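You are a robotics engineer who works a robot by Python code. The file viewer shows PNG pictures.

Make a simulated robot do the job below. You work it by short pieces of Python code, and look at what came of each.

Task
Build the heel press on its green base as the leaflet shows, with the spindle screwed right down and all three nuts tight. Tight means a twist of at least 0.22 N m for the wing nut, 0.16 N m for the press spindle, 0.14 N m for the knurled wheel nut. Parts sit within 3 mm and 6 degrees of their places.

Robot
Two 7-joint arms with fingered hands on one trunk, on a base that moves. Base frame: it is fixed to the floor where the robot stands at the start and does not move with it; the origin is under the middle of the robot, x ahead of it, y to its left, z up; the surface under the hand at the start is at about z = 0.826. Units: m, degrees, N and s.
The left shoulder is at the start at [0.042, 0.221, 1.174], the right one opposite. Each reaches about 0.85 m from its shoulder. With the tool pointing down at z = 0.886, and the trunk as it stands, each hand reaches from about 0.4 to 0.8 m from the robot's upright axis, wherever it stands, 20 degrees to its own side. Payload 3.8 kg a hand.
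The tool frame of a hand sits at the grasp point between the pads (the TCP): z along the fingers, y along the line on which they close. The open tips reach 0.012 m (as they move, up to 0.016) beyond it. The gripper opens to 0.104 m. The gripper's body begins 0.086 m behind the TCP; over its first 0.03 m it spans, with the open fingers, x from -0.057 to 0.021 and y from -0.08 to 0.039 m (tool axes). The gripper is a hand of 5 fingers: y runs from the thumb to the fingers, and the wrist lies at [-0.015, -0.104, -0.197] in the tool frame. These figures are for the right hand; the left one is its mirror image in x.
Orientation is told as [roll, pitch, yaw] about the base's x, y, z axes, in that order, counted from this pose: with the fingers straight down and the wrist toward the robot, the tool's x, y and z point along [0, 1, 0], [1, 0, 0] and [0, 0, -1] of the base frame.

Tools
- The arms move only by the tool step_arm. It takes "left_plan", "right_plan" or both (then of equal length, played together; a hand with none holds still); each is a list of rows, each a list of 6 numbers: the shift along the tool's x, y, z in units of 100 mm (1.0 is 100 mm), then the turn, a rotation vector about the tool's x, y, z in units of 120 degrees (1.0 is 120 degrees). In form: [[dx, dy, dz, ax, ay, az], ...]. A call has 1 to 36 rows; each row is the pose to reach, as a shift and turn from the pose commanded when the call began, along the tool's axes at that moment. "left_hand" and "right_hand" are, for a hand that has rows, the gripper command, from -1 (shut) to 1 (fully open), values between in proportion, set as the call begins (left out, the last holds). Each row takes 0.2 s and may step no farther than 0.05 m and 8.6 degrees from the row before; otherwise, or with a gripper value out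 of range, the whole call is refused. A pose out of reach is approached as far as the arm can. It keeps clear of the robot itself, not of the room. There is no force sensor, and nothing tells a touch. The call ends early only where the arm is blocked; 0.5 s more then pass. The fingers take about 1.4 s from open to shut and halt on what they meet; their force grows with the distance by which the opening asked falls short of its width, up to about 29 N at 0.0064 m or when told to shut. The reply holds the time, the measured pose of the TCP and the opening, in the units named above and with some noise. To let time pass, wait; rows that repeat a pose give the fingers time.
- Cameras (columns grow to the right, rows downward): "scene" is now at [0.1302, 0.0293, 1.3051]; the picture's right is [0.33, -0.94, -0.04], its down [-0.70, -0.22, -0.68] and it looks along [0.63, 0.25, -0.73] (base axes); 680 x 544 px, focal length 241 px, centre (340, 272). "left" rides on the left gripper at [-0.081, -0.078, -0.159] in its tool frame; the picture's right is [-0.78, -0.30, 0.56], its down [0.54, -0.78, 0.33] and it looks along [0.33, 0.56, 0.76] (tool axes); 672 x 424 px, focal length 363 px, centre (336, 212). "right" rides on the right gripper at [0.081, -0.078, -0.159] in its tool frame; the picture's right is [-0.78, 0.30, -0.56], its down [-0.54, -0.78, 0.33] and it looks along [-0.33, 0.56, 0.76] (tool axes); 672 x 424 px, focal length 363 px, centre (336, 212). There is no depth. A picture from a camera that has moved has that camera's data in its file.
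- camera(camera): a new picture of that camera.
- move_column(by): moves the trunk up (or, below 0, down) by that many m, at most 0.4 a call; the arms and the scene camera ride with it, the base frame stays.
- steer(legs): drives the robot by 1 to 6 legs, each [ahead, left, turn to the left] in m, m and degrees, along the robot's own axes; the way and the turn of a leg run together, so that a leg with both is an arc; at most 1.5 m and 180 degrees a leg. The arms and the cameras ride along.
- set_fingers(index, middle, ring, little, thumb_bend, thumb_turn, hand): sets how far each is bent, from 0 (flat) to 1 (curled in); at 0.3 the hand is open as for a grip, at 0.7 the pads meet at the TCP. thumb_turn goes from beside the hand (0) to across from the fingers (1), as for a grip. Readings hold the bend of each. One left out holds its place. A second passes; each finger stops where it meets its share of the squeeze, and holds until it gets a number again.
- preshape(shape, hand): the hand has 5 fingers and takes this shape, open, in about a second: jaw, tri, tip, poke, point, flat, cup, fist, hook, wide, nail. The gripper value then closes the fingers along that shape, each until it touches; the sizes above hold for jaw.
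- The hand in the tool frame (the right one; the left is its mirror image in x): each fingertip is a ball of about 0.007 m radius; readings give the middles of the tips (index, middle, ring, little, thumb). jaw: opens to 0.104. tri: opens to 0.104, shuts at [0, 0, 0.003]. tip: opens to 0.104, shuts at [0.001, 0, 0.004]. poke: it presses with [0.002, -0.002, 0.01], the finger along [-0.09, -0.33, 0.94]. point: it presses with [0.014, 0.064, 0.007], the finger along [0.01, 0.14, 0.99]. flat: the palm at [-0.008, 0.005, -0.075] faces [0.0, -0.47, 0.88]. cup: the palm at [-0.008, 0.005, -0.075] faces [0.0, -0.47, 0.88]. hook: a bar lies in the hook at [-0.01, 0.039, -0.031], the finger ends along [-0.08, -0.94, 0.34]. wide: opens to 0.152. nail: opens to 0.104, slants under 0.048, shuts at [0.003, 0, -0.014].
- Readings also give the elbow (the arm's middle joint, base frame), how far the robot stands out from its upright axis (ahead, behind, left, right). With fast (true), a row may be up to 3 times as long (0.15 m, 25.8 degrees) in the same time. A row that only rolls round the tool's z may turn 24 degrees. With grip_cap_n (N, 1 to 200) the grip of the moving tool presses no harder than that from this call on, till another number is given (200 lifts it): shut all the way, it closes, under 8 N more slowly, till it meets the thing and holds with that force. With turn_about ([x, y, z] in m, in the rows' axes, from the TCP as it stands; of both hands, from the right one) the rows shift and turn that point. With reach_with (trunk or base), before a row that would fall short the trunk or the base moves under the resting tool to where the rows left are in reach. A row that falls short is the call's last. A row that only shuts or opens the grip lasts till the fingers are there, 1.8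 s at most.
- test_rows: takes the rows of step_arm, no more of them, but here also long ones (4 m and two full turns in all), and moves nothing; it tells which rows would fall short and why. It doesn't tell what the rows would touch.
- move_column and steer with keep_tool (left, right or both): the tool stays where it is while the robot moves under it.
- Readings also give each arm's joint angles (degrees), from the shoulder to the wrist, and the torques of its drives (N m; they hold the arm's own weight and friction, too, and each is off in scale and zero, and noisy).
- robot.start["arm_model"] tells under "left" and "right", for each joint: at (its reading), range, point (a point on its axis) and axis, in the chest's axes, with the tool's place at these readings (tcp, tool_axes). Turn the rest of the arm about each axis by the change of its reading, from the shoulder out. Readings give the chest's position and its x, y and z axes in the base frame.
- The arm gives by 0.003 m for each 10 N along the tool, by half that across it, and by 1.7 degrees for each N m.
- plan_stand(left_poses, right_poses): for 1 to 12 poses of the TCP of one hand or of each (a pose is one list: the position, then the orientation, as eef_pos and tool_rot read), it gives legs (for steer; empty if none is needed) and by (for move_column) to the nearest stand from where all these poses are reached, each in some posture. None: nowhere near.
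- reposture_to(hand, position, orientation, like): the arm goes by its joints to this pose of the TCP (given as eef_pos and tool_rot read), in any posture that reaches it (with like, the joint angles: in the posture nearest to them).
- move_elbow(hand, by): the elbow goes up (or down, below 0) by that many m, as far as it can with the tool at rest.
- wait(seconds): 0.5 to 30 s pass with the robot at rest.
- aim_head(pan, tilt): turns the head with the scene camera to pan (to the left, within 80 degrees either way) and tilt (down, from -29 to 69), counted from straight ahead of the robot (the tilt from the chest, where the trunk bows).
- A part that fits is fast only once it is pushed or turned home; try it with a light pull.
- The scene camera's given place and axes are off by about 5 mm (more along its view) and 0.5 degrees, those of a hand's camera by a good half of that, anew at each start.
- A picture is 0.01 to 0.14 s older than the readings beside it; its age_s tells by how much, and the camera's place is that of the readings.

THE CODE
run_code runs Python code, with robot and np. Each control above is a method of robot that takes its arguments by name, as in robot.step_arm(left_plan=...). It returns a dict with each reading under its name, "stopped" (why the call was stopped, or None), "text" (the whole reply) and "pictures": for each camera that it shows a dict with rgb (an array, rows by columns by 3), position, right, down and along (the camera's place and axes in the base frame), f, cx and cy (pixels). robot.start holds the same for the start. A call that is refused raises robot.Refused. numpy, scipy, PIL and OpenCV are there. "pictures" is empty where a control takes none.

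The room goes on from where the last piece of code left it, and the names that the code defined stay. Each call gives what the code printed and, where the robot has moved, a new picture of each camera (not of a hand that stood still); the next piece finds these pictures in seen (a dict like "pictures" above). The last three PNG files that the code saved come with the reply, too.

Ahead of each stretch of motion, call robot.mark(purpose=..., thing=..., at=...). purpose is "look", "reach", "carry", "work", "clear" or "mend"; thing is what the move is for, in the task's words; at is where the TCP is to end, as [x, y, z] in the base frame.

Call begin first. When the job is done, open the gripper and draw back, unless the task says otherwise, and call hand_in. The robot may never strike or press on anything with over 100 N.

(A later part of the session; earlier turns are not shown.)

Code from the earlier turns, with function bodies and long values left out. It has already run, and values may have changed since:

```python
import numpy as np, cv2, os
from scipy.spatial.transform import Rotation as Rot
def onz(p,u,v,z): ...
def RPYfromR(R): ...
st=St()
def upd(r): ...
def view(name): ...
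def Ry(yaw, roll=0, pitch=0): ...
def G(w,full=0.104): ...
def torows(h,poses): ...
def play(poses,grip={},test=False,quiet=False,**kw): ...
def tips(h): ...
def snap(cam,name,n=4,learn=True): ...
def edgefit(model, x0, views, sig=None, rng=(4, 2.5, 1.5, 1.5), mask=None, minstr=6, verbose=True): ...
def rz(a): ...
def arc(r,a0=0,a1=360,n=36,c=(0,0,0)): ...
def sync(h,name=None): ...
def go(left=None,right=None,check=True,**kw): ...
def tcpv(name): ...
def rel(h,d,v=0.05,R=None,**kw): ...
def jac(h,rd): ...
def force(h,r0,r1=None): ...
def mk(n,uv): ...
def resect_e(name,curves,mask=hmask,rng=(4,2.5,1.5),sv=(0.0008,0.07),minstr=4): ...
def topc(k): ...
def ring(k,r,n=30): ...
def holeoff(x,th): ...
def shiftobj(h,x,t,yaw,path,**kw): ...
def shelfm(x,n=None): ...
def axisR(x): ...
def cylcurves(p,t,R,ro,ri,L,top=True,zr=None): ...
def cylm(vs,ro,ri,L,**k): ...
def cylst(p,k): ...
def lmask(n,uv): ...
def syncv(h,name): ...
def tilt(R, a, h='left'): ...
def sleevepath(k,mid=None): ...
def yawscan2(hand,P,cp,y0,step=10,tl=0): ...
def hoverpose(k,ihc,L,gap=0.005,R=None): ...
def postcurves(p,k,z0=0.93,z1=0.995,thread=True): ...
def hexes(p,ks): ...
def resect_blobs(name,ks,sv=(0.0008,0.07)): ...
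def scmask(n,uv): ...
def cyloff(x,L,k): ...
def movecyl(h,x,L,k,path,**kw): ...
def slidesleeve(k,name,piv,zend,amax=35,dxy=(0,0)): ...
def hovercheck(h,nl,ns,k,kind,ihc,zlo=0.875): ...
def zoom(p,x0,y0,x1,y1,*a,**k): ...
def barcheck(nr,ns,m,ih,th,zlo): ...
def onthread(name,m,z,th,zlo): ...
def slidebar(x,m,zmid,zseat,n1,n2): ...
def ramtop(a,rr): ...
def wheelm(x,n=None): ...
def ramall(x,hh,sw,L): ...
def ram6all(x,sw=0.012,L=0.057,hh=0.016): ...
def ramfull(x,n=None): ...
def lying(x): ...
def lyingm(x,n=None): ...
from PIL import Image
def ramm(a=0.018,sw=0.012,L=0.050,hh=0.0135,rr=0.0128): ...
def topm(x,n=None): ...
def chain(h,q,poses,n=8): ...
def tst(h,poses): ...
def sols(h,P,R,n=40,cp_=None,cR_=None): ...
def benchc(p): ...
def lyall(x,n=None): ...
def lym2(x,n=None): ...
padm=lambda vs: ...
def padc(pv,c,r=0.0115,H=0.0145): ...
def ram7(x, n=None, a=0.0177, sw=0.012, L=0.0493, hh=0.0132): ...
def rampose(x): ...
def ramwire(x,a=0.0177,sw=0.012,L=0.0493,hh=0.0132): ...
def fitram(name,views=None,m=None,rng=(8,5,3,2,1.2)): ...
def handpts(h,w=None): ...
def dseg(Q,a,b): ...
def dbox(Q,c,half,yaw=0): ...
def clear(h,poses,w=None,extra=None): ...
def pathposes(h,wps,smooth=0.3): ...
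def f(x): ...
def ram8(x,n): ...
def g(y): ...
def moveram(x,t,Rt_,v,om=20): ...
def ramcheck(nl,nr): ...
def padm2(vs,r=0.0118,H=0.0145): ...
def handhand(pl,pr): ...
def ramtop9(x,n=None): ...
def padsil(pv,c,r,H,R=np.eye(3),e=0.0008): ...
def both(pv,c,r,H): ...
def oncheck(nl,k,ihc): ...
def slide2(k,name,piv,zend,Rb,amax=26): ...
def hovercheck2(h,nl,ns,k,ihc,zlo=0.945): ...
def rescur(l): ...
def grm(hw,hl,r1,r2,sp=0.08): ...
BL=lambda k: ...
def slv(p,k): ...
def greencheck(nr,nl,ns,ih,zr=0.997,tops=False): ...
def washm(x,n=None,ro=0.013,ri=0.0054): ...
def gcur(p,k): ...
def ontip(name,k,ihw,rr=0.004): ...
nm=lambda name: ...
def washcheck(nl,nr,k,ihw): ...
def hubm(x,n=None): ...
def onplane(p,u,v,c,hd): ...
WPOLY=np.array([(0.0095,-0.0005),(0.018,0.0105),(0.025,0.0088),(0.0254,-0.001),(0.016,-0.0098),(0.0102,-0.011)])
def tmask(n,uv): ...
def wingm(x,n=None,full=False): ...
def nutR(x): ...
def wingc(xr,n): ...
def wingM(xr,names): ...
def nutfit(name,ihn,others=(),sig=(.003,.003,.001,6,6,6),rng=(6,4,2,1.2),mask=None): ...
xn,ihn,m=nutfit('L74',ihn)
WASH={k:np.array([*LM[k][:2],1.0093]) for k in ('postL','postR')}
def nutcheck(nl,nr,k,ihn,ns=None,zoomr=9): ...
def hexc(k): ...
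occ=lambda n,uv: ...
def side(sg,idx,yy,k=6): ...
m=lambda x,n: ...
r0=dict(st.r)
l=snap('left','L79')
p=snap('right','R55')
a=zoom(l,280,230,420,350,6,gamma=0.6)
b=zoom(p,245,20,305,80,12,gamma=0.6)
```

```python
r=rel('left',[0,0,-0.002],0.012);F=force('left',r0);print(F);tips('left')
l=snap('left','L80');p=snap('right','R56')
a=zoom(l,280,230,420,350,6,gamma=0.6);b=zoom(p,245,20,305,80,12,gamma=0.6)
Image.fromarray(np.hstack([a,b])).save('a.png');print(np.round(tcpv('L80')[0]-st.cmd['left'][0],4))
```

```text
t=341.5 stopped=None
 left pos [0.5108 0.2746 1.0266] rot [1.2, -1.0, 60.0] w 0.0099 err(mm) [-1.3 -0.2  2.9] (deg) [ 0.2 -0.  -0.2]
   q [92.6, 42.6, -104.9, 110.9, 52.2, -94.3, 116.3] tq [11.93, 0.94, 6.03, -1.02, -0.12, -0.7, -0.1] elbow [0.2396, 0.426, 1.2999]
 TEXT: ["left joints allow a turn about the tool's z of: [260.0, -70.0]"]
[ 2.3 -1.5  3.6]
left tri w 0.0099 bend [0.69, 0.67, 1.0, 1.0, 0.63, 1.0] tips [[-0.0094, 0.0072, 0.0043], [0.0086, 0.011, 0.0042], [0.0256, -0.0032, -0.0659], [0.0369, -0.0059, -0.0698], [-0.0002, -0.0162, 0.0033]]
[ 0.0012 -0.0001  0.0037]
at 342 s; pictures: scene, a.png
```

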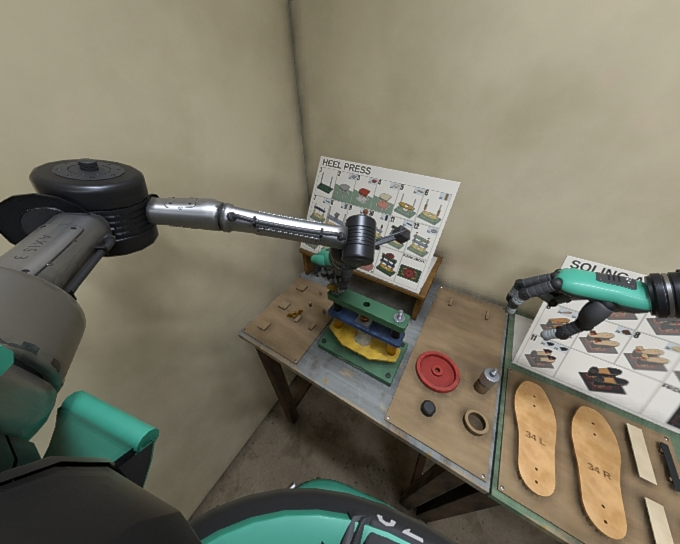

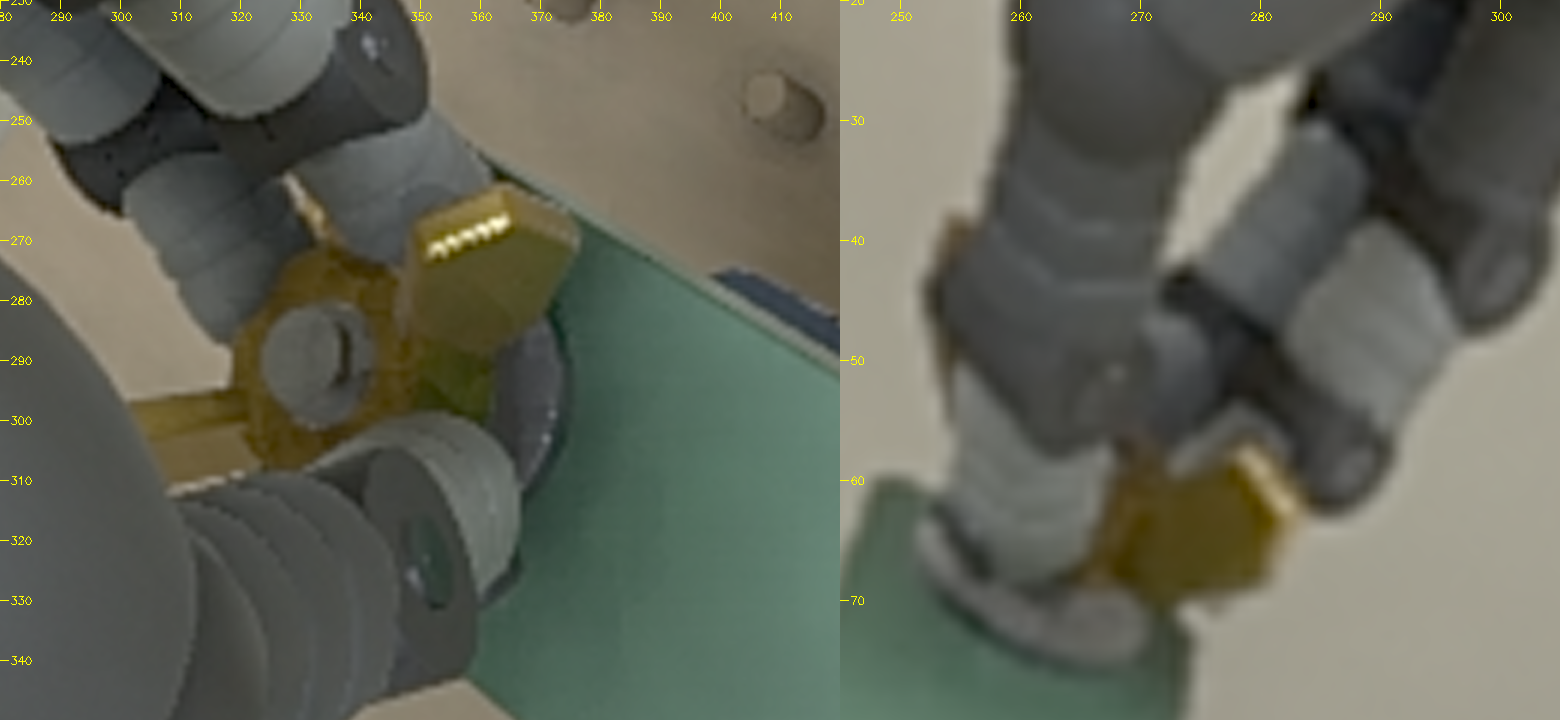

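```python
def axis_inhand(name,uv,z):
    v=view(name);X=onz(v,*uv,z);Pt,Rt=tcpv(name);return Rt.T@(X-Pt)
l=view('L80');Pt,Rt=tcpv('L80')
y=edgefit(lambda y,n:[arc(0.004,c=y,n=40)],onz(l,330,289,Pt[2]+0.0040),{'L80':l},sig=[.002,.002,.0003],rng=(2,1.2));iax=Rt.T@(y-Pt);print(iax)
def turnposes(h,dyaw,dz,iax,step=8.4,upright=True,ramp=True):
    P0,Rc0=st.cmd[h];A=P0+Rc0@iax;y0=RPYfromR(Rc0)[2]
    n=int(np.ceil(abs(dyaw)/step))+(1 if ramp else 0);w=np.ones(n)
    if ramp: w[0]=w[-1]=0.5
    u=np.cumsum(w)/w.sum();dR=Rot.from_matrix(Ry(y0)@Rc0.T).as_rotvec() if upright else np.zeros(3);out=[]
    for k in u:
        R=rz(dyaw*k)@Rot.from_rotvec(dR*min(1,k*2)).as_matrix()@Rc0;out.append((A+[0,0,dz*k]-R@iax,R))
    return out
def wrench(h,r0,r1=None):
    r1=r1 or st.r
    P,R,J=jac(h,r1);dt=np.array(r1[h+'_joint torques'])-np.array(r0[h+'_joint torques'])
    sg=np.array([.7,.7,.7,.5,.15,.15,.05]);A=np.vstack([-J/sg[:,None],np.diag([1/15,1/15,1/15,1/0.1,1/0.1,1/1.0])])
    return np.round(np.linalg.lstsq(A,np.r_[dt/sg,np.zeros(6)],rcond=None)[0],2)
def safeplay(poses,grip={},**kw):
    t=robot.test_rows(**{h+'_plan':torows(h,p) for h,p in poses.items()})
    if 'every row is in reach' not in t['text']: raise RuntimeError(t['text'])
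    r=play(poses,grip,**kw)
    if 'out of reach' in r['text'] or r['stopped']:
        for h in poses: sync(h)
        raise RuntimeError('short %s'%r['stopped'])
    return r
robot.mark(purpose='work',thing='wing nut',at=[float(v) for v in st.cmd['left'][0]])
ps=turnposes('left',-120,-0.0004,iax)
r=safeplay({'left':ps});tips('left')
l=snap('left','L81');p=snap('right','R57')
a=zoom(l,280,230,420,350,6,gamma=0.6);b=zoom(p,235,20,295,80,12,gamma=0.6)
Image.fromarray(np.hstack([a,b])).save('a.png');print(np.round(tcpv('L81')[0]-st.cmd['left'][0],4))
```

```text
fit [0.5097 0.2737 1.0315] n {'L80': 36} med 0.15
[ 0.00269582 -0.00257705 -0.00407257]
t=345.1 stopped=None
 left pos [0.507  0.2717 1.0258] rot [0.1, 0.1, -59.5] w 0.0100 err(mm) [-0.4  1.5  2.5] (deg) [ 0.1 -0.   0.3]
   q [91.3, 59.6, -102.9, 98.0, 115.6, -49.3, -48.6] tq [11.84, -1.14, 7.86, 0.05, 0.58, 0.44, 0.06] elbow [0.162, 0.4707, 1.2961]
 TEXT: ["left joints allow a turn about the tool's z of: [140.0, -190.0]"]
left tri w 0.01 bend [0.69, 0.67, 1.0, 1.0, 0.63, 1.0] tips [[-0.0093, 0.0074, 0.0036], [0.0086, 0.011, 0.0042], [0.0256, -0.0032, -0.0659], [0.0369, -0.0059, -0.0698], [-0.0003, -0.0165, 0.0019]]
[0.0004 0.0012 0.0019]
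at 345 s; pictures: scene, left, a.png
```

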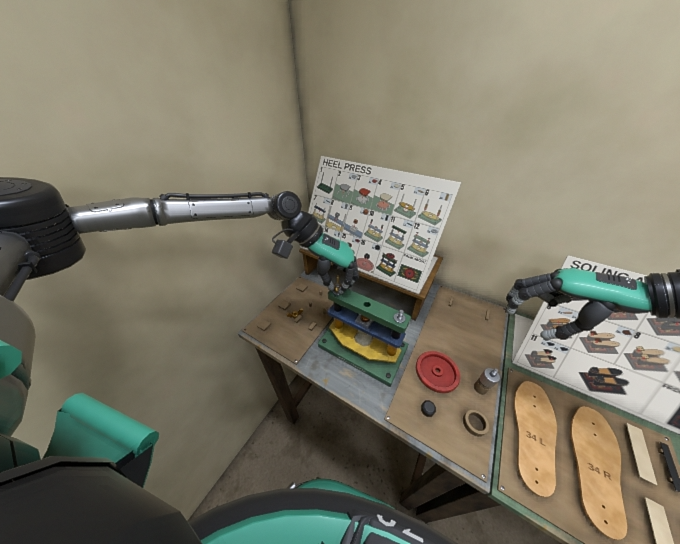

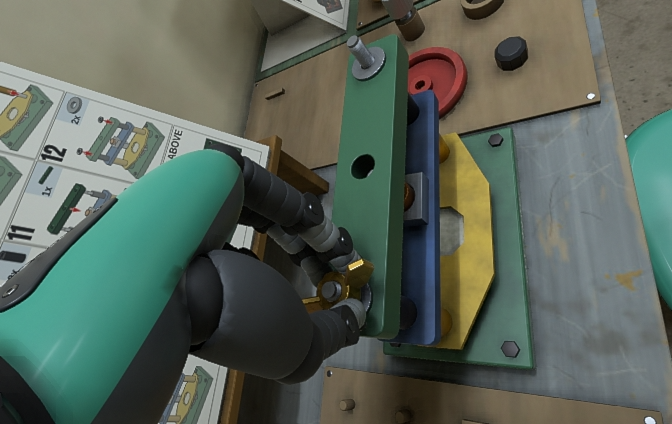

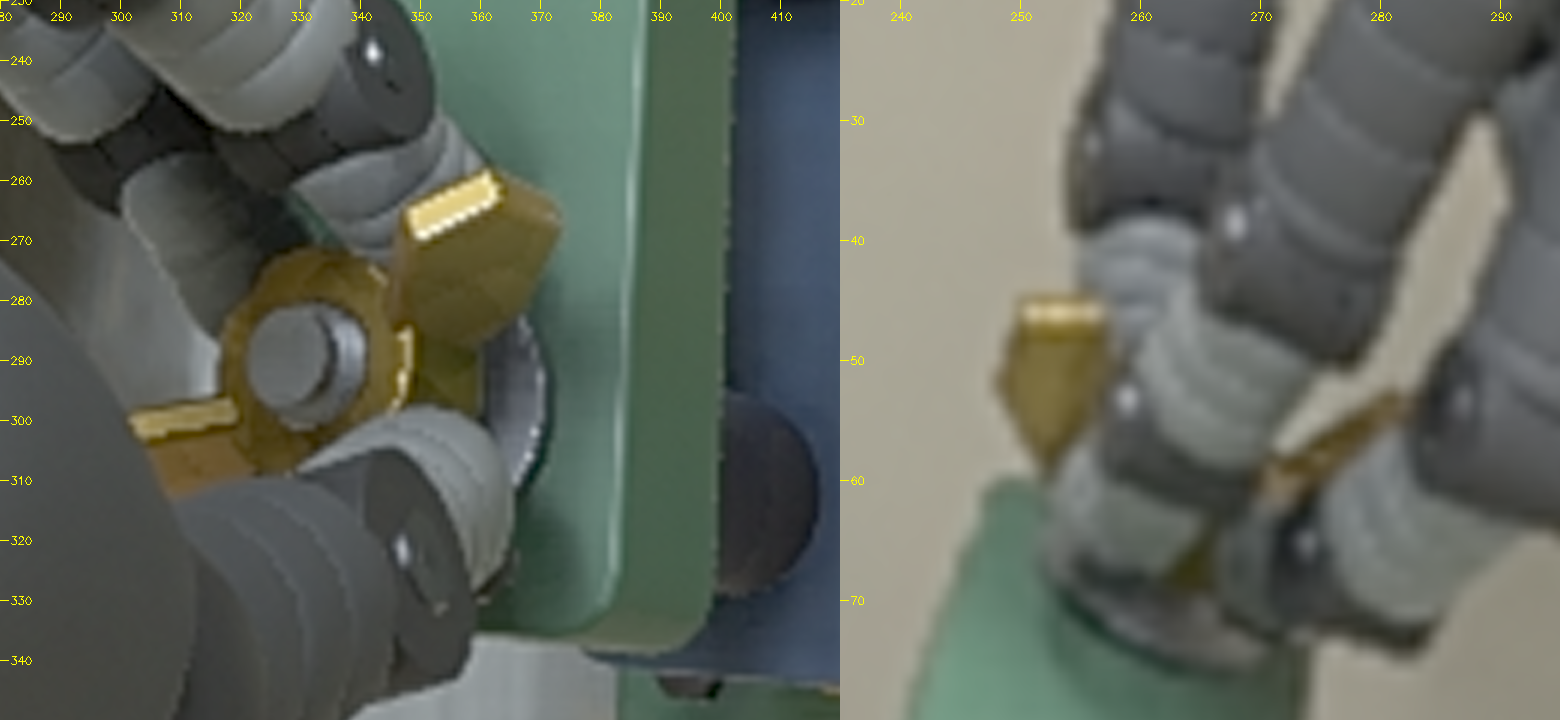

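```python
def protr(name,x0=None):
    l=view(name);Pt,Rt=tcpv(name)
    y=edgefit(lambda y,n:[arc(0.004,c=y,n=40)],Pt+Rt@iax,{name:l},sig=[.002,.002,.0003],rng=(3,2,1.2),verbose=False)
    az=np.degrees(np.arctan2(*(l['position']-y)[[1,0]]))
    h=edgefit(lambda h,n:[arc(0.0098,az+75,az+130,12,c=y+[0,0,h[0]]),arc(0.0098,az+195,az+235,10,c=y+[0,0,h[0]]),arc(0.0098,az-40,az+5,10,c=y+[0,0,h[0]]),arc(0.0054,az-80,az+80,20,c=y+[0,0,h[0]])],[-0.004],{name:l},sig=[.003],rng=(3,2,1.2),verbose=False)
    return y,h[0]
print(protr('L80')[1],protr('L81')[1])
ps=turnposes('left',-125,-0.0005,iax)
r=safeplay({'left':ps});tips('left')
l=snap('left','L82');p=snap('right','R58');y,h=protr('L82');print(h)
a=zoom(l,280,230,420,350,6,gamma=0.6,marks=[arc(0.004,c=y),arc(0.0098,c=y+[0,0,h])]);b=zoom(p,235,20,295,80,12,gamma=0.6)
Image.fromarray(np.hstack([a,b])).save('a.png');print(np.round(tcpv('L82')[0]-st.cmd['left'][0],4))
```

```text
-0.0030261039966388114 -0.0033465810032978415
t=348.5 stopped=None
 left pos [0.5066 0.2782 1.0241] rot [0.2, 0.0, 175.7] w 0.0101 err(mm) [0.5 1.5 1.3] (deg) [-0.2  0.   0.5]
   q [91.1, 23.6, -104.3, 62.3, 109.1, -112.3, -160.0] tq [14.35, -0.87, 4.79, -0.06, 0.95, -0.96, -0.08] elbow [0.3035, 0.3557, 1.2951]
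 TEXT: ["left joints allow a turn about the tool's z of: [10.0, -320.0]"]
left tri w 0.0101 bend [0.7, 0.68, 1.0, 1.0, 0.62, 1.0] tips [[-0.0093, 0.0074, 0.0036], [0.0089, 0.0097, 0.0045], [0.0256, -0.0032, -0.0659], [0.0369, -0.0059, -0.0698], [-0.0003, -0.0165, 0.0019]]
-0.0036636335330190945
[0.0015 0.0014 0.0012]
at 349 s; pictures: scene, left, a.png
```

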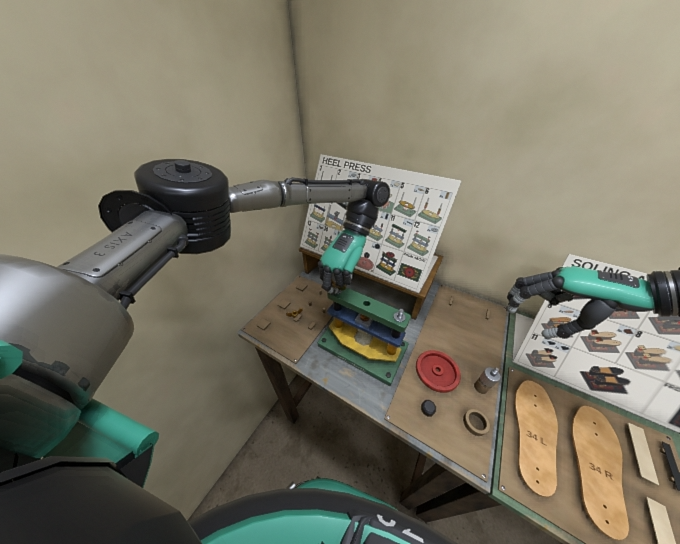

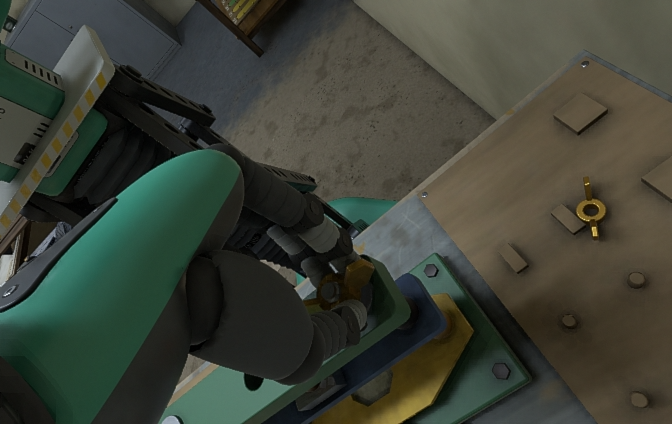

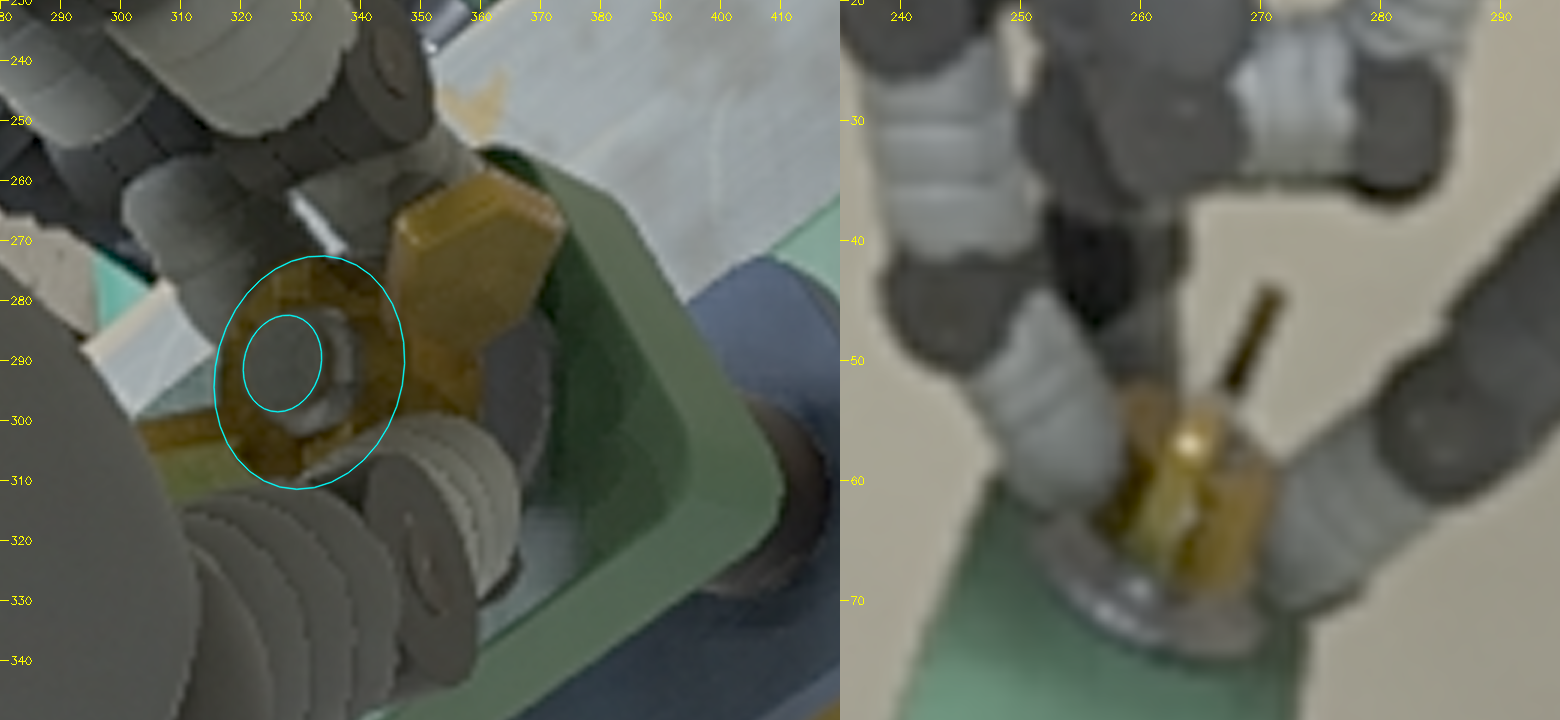

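```python
r0=dict(st.r)
r=rel('left',[0,0,0.0045],0.015);print(force('left',r0));tips('left')
l=snap('left','L83');y,h=protr('L83');print(h,np.round(tcpv('L83')[0]-tcpv('L82')[0],4))
zoom(l,280,230,420,350,6,'a.png',gamma=0.6,marks=[arc(0.004,c=y),arc(0.0098,c=y+[0,0,h])])
```

```text
t=349.4 stopped=None
 left pos [0.5068 0.2792 1.026 ] rot [0.1, -0.1, 175.7] w 0.0098 err(mm) [ 0.7  2.5 -1.3] (deg) [-0.1  0.1  0.5]
   q [91.2, 23.5, -104.2, 62.4, 109.1, -112.6, -159.9] tq [17.64, 0.08, 6.52, 0.13, 1.03, -1.49, 0.04] elbow [0.3022, 0.3559, 1.2914]
 TEXT: ["left joints allow a turn about the tool's z of: [10.0, -320.0]"]
[-0.6 -0.3 -6.6]
left tri w 0.0098 bend [0.7, 0.67, 1.0, 1.0, 0.62, 1.0] tips [[-0.0093, 0.0074, 0.0036], [0.0093, 0.0106, 0.004], [0.0256, -0.0032, -0.0659], [0.0369, -0.0059, -0.0698], [-0.0003, -0.0165, 0.0019]]
-0.0033975803333403435 [0.0004 0.0003 0.002 ]
at 349 s; pictures: scene, a.png
```

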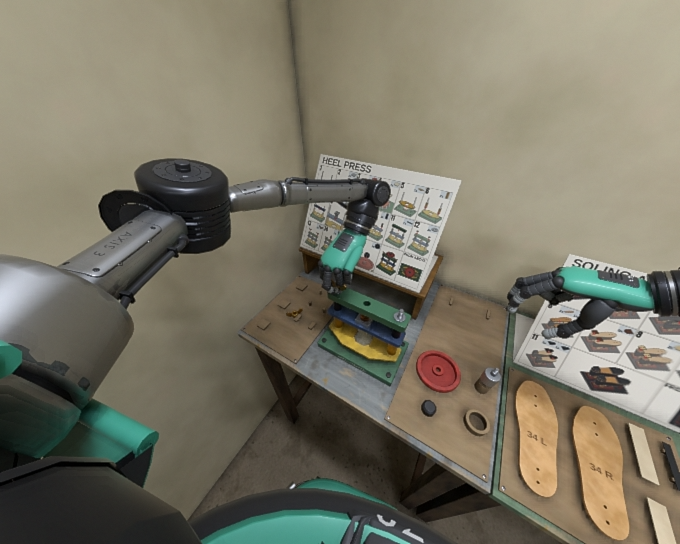

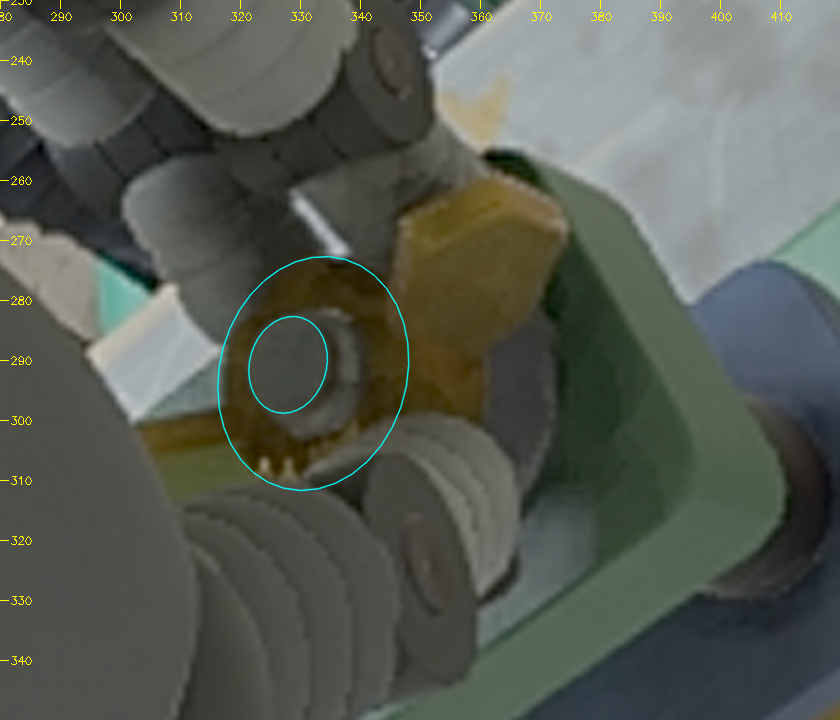

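```python
import inspect
l=snap('left','L84');r=snap('right','R59');s=snap('scene','S25')
from PIL import Image
Image.fromarray(np.clip(l['rgb'],0,255).astype(np.uint8)).resize((1344,848),Image.LANCZOS).save('a.png')
Image.fromarray(np.clip(r['rgb'],0,255).astype(np.uint8)).resize((1344,848),Image.LANCZOS).save('b.png')
Image.fromarray(np.clip(s['rgb'],0,255).astype(np.uint8)).resize((1360,1088),Image.LANCZOS).save('c.png')
print(st.obs.keys())
```

```text
dict_keys(['postL', 'postR', 'blue', 'shelf', 'leaflet', 'green', 'yellow', 'base'])
at 349 s; pictures: a.png, b.png, c.png
```

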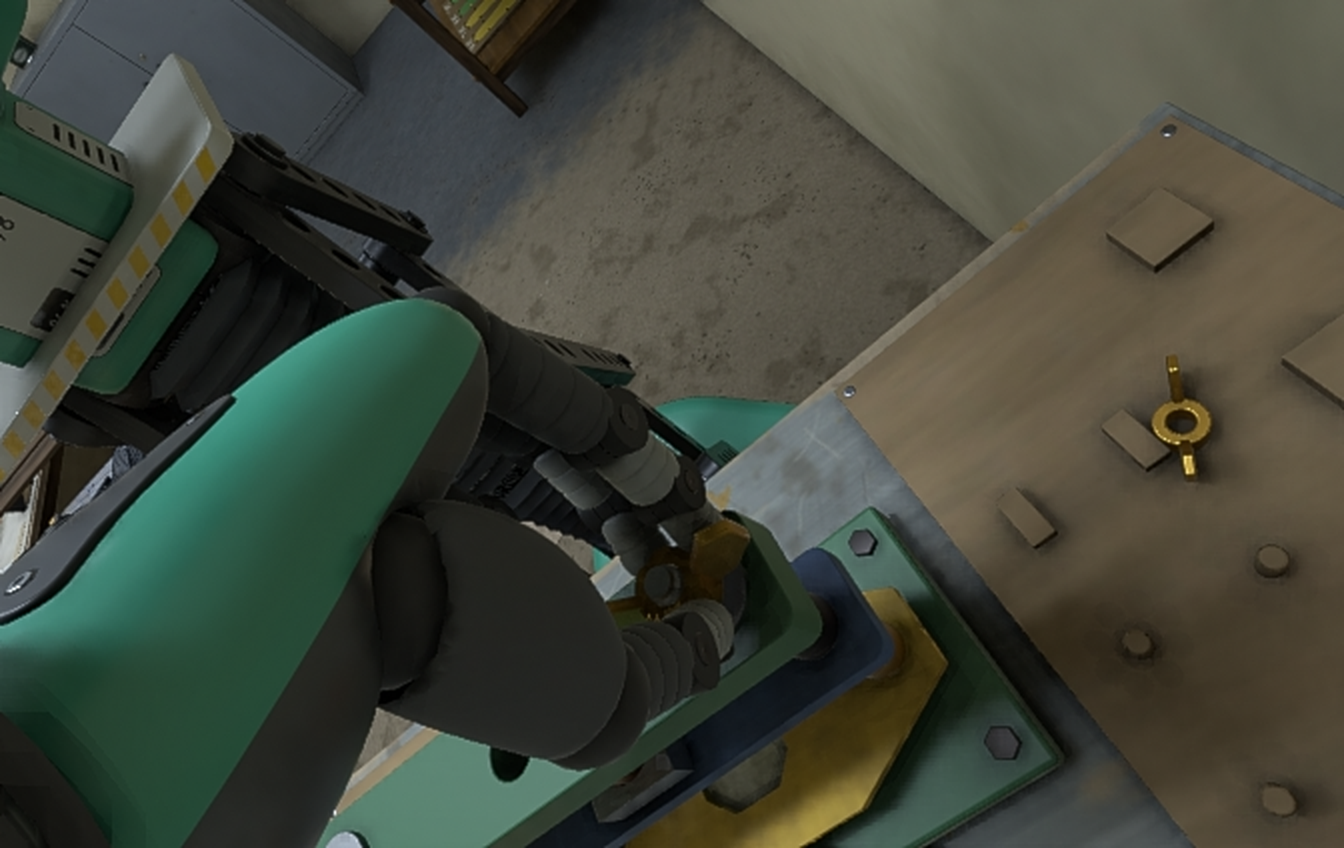

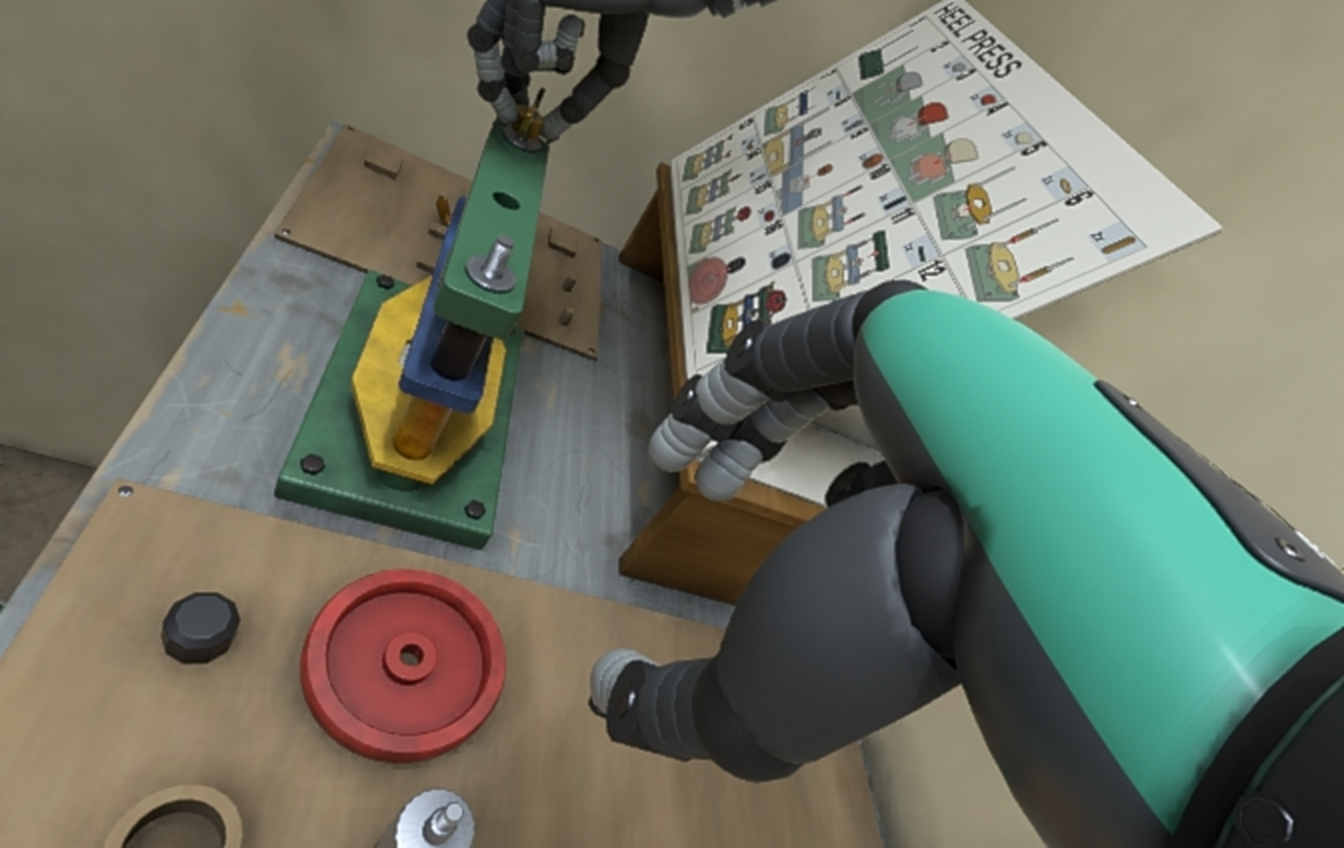

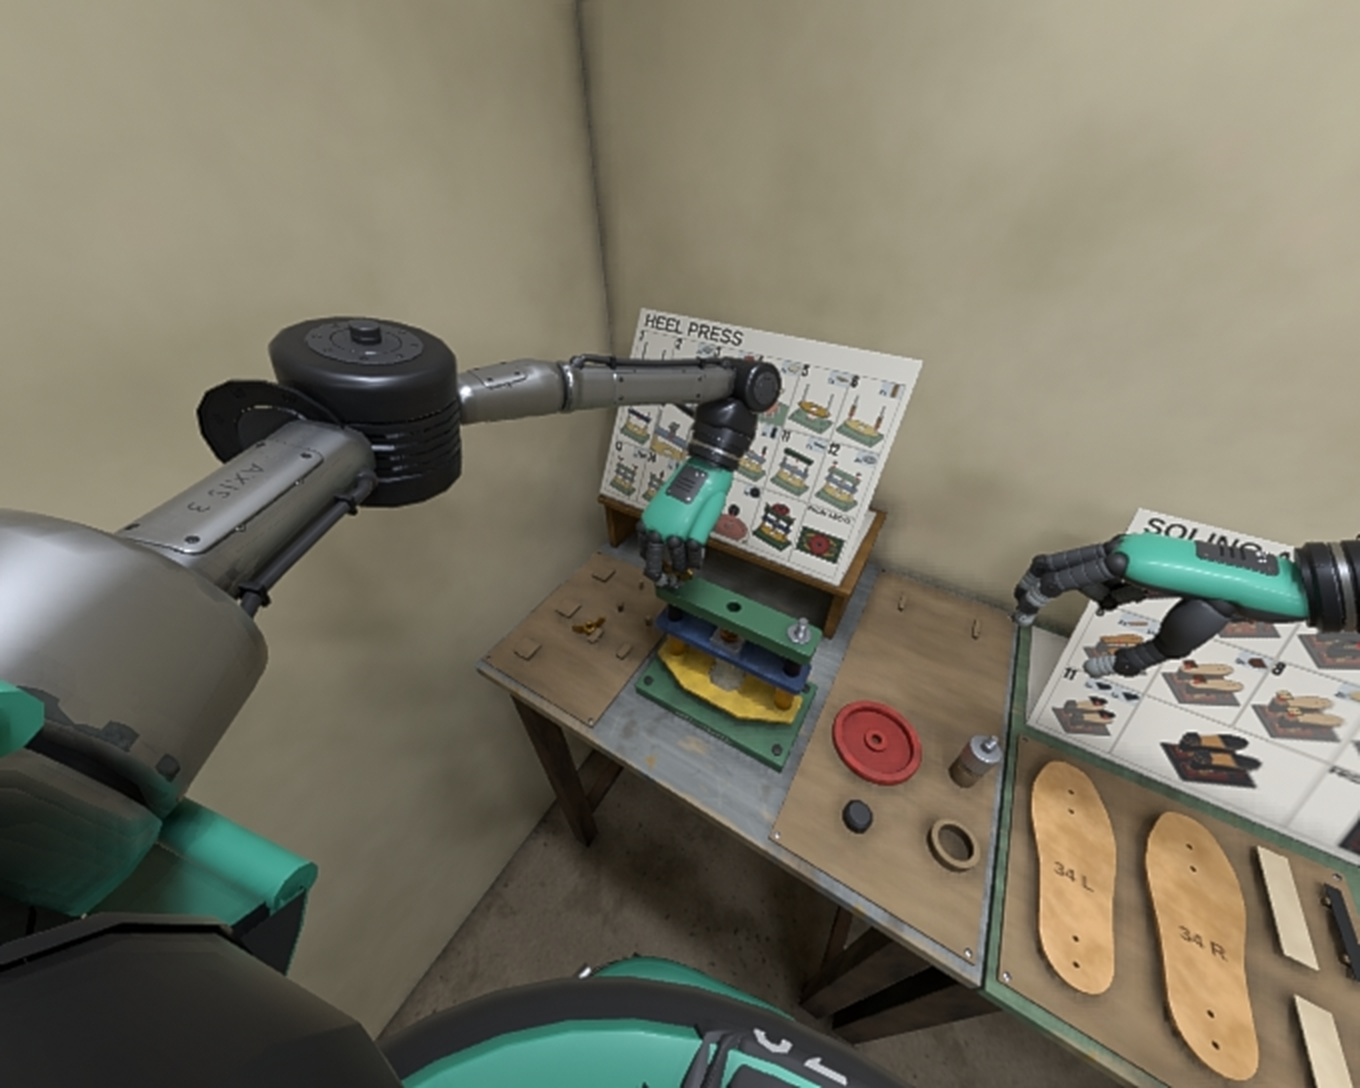

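```python
r=snap('right','R59',n=8)
zoom(r,236,30,296,90,16,'a.png',gamma=0.6)
zoom(l,290,245,390,330,11,'b.png',gamma=0.6)
print(protr('L84'))
print(WPOLY); print(WASH); print(ihn if 'ihn' in globals() else None)
```

```text
(array([0.51041201, 0.274151  , 1.03021742]), np.float64(-0.0034544112492285784))
[[ 0.0095 -0.0005]
 [ 0.018   0.0105]
 [ 0.025   0.0088]
 [ 0.0254 -0.001 ]
 [ 0.016  -0.0098]
 [ 0.0102 -0.011 ]]
{'postL': array([0.50877909, 0.27336949, 1.0093    ]), 'postR': array([0.5178, 0.1138, 1.0093])}
(array([ 0.00323926, -0.00169936,  0.00164867]), array([[-0.99639796, -0.07835741,  0.03242261],
       [-0.07758246,  0.99668466,  0.02450825],
       [-0.03423552,  0.02190454, -0.99917372]]))
at 349 s; pictures: a.png, b.png
```

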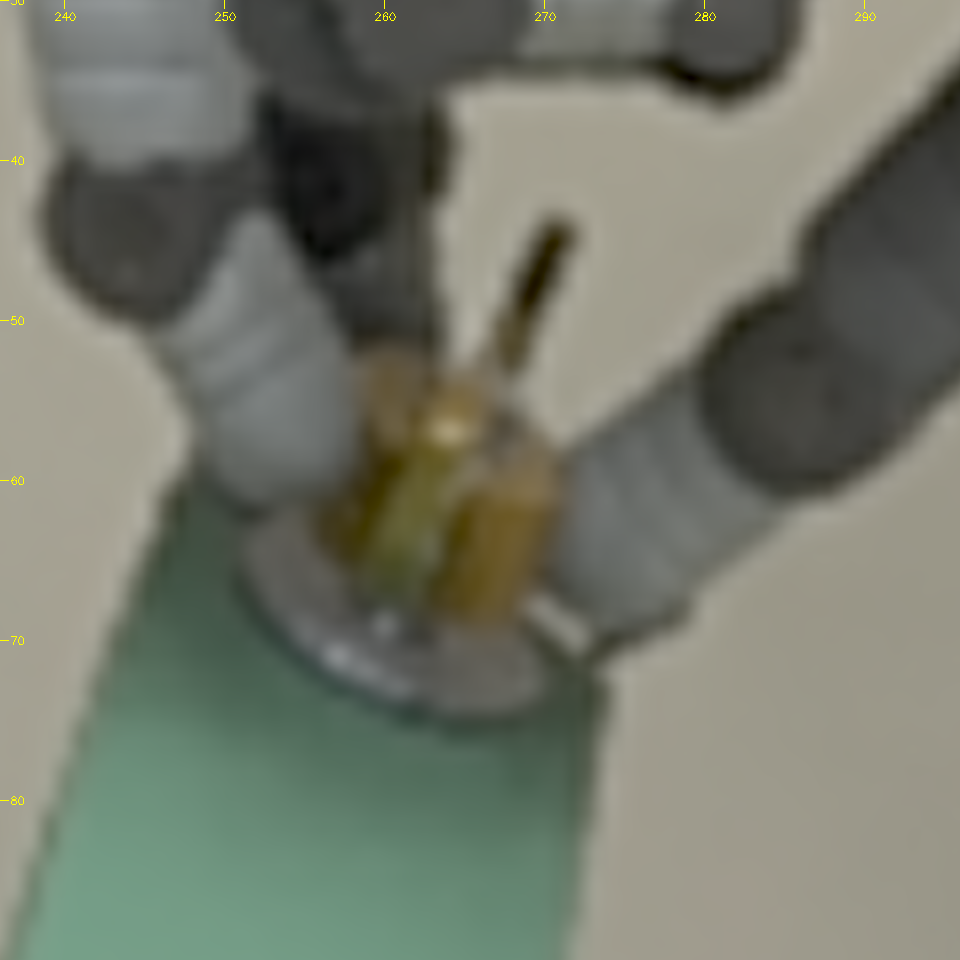

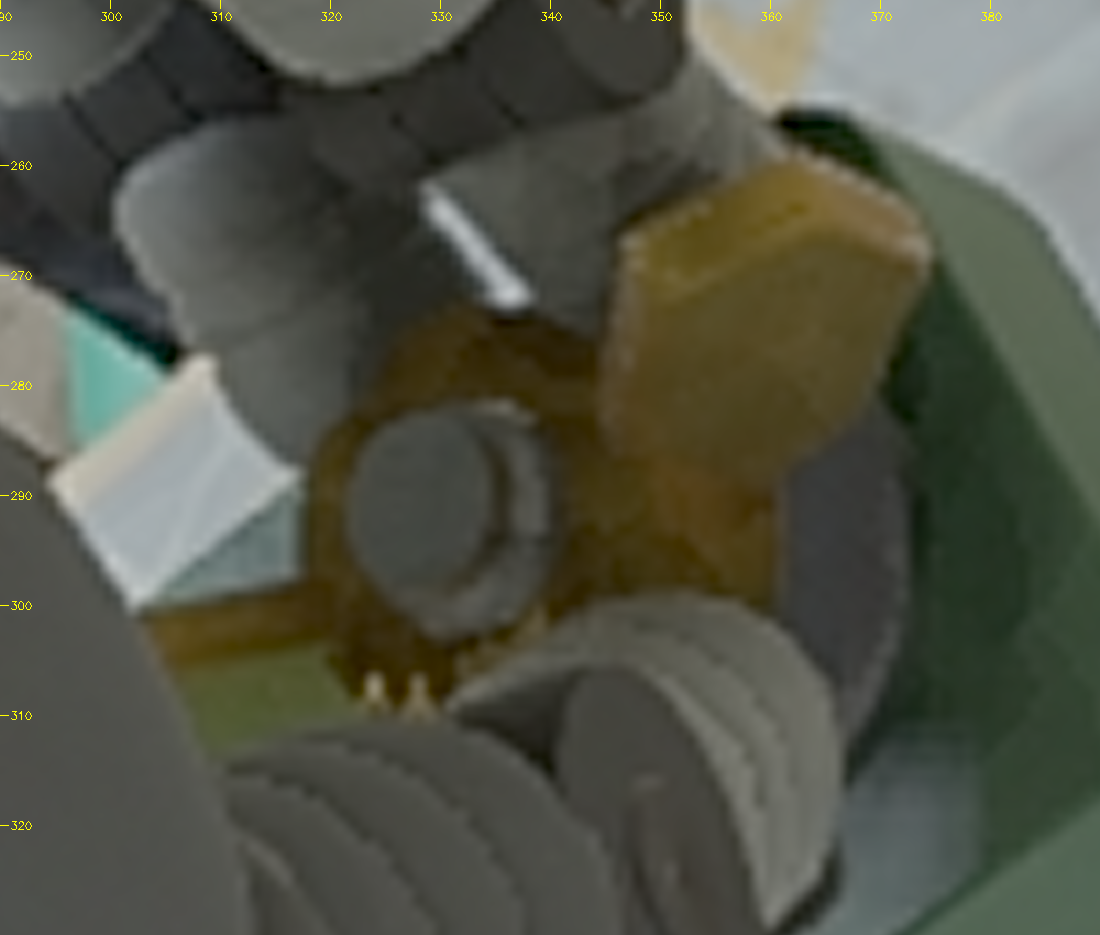

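```python
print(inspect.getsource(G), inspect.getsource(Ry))
P0,Rc=st.cmd['left'];print(P0,RPYfromR(Rc))
AX=np.array([0.5100,0.2740])
Pe=np.array([AX[0]-0.020,AX[1]+0.003,1.062])
wp=[(P0+[0,0,-0.001],None,0.002),(P0+[0,0,0.022],None,0.06),(Pe,Ry(-150),0.06)]
ps=pathposes('left',wp);clear('left',ps,0.035)
go(left=wp,test=True)
```

```text
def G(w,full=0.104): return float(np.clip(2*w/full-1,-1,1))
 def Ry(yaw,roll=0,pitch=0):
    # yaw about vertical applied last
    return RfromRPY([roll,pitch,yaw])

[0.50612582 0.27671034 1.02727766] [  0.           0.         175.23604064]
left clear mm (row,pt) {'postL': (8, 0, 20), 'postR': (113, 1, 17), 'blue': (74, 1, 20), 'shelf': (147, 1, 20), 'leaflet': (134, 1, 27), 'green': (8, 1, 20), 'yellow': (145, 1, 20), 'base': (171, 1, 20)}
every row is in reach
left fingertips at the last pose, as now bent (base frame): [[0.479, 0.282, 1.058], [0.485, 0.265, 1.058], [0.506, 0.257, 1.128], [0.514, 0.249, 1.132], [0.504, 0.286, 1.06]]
at 349 s; pictures: scene
```

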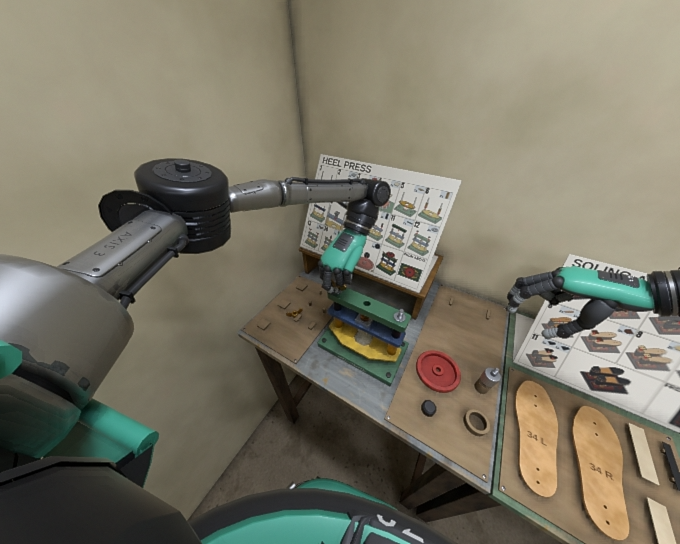

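```python
Pe=np.array([AX[0]-0.020,AX[1]+0.003,1.060])
wp=[(P0+[0,0,-0.001],None,0.002),(P0+[0,0,0.022],None,0.06),(Pe,Ry(-150),0.06)]
robot.mark(purpose='clear',thing='wing nut',at=Pe.tolist())
go(left=wp,gl=G(0.036),grip_cap_n=200)
robot.mark(purpose='reach',thing='wing nut',at=[Pe[0],Pe[1],1.033])
upd(robot.preshape(shape='poke',hand='left'))
tips('left')
l=snap('left','L85');r=snap('right','R60',n=8)
zoom(r,236,30,296,90,16,'a.png',gamma=0.6)
zoom(l,270,230,420,380,7,'b.png',gamma=0.6)
```

```text
t=353.2 stopped=None
 left pos [0.4896 0.2778 1.0611] rot [-0.3, -0.1, -149.7] w 0.0352 err(mm) [-0.4  0.8  1.1] (deg) [0.2 0.2 0.3]
   q [92.9, 33.8, -100.5, 68.4, 123.2, -105.8, -128.4] tq [16.46, -0.13, 7.46, -1.59, 0.7, -0.56, 0.07] elbow [0.2695, 0.3976, 1.3024]
 TEXT: ["left joints allow a turn about the tool's z of: [50.0, -280.0]"]
left poke w 0.0 bend [0.67, 0.91, 0.92, 0.92, 1.0, 0.92] tips [[-0.0012, 0.0052, 0.0042], [0.009, -0.0031, -0.0448], [0.0248, -0.0061, -0.0495], [0.0389, -0.0091, -0.0547], [-0.0121, 0.0008, -0.0372]]
at 355 s; pictures: scene, left, a.png, b.png
```

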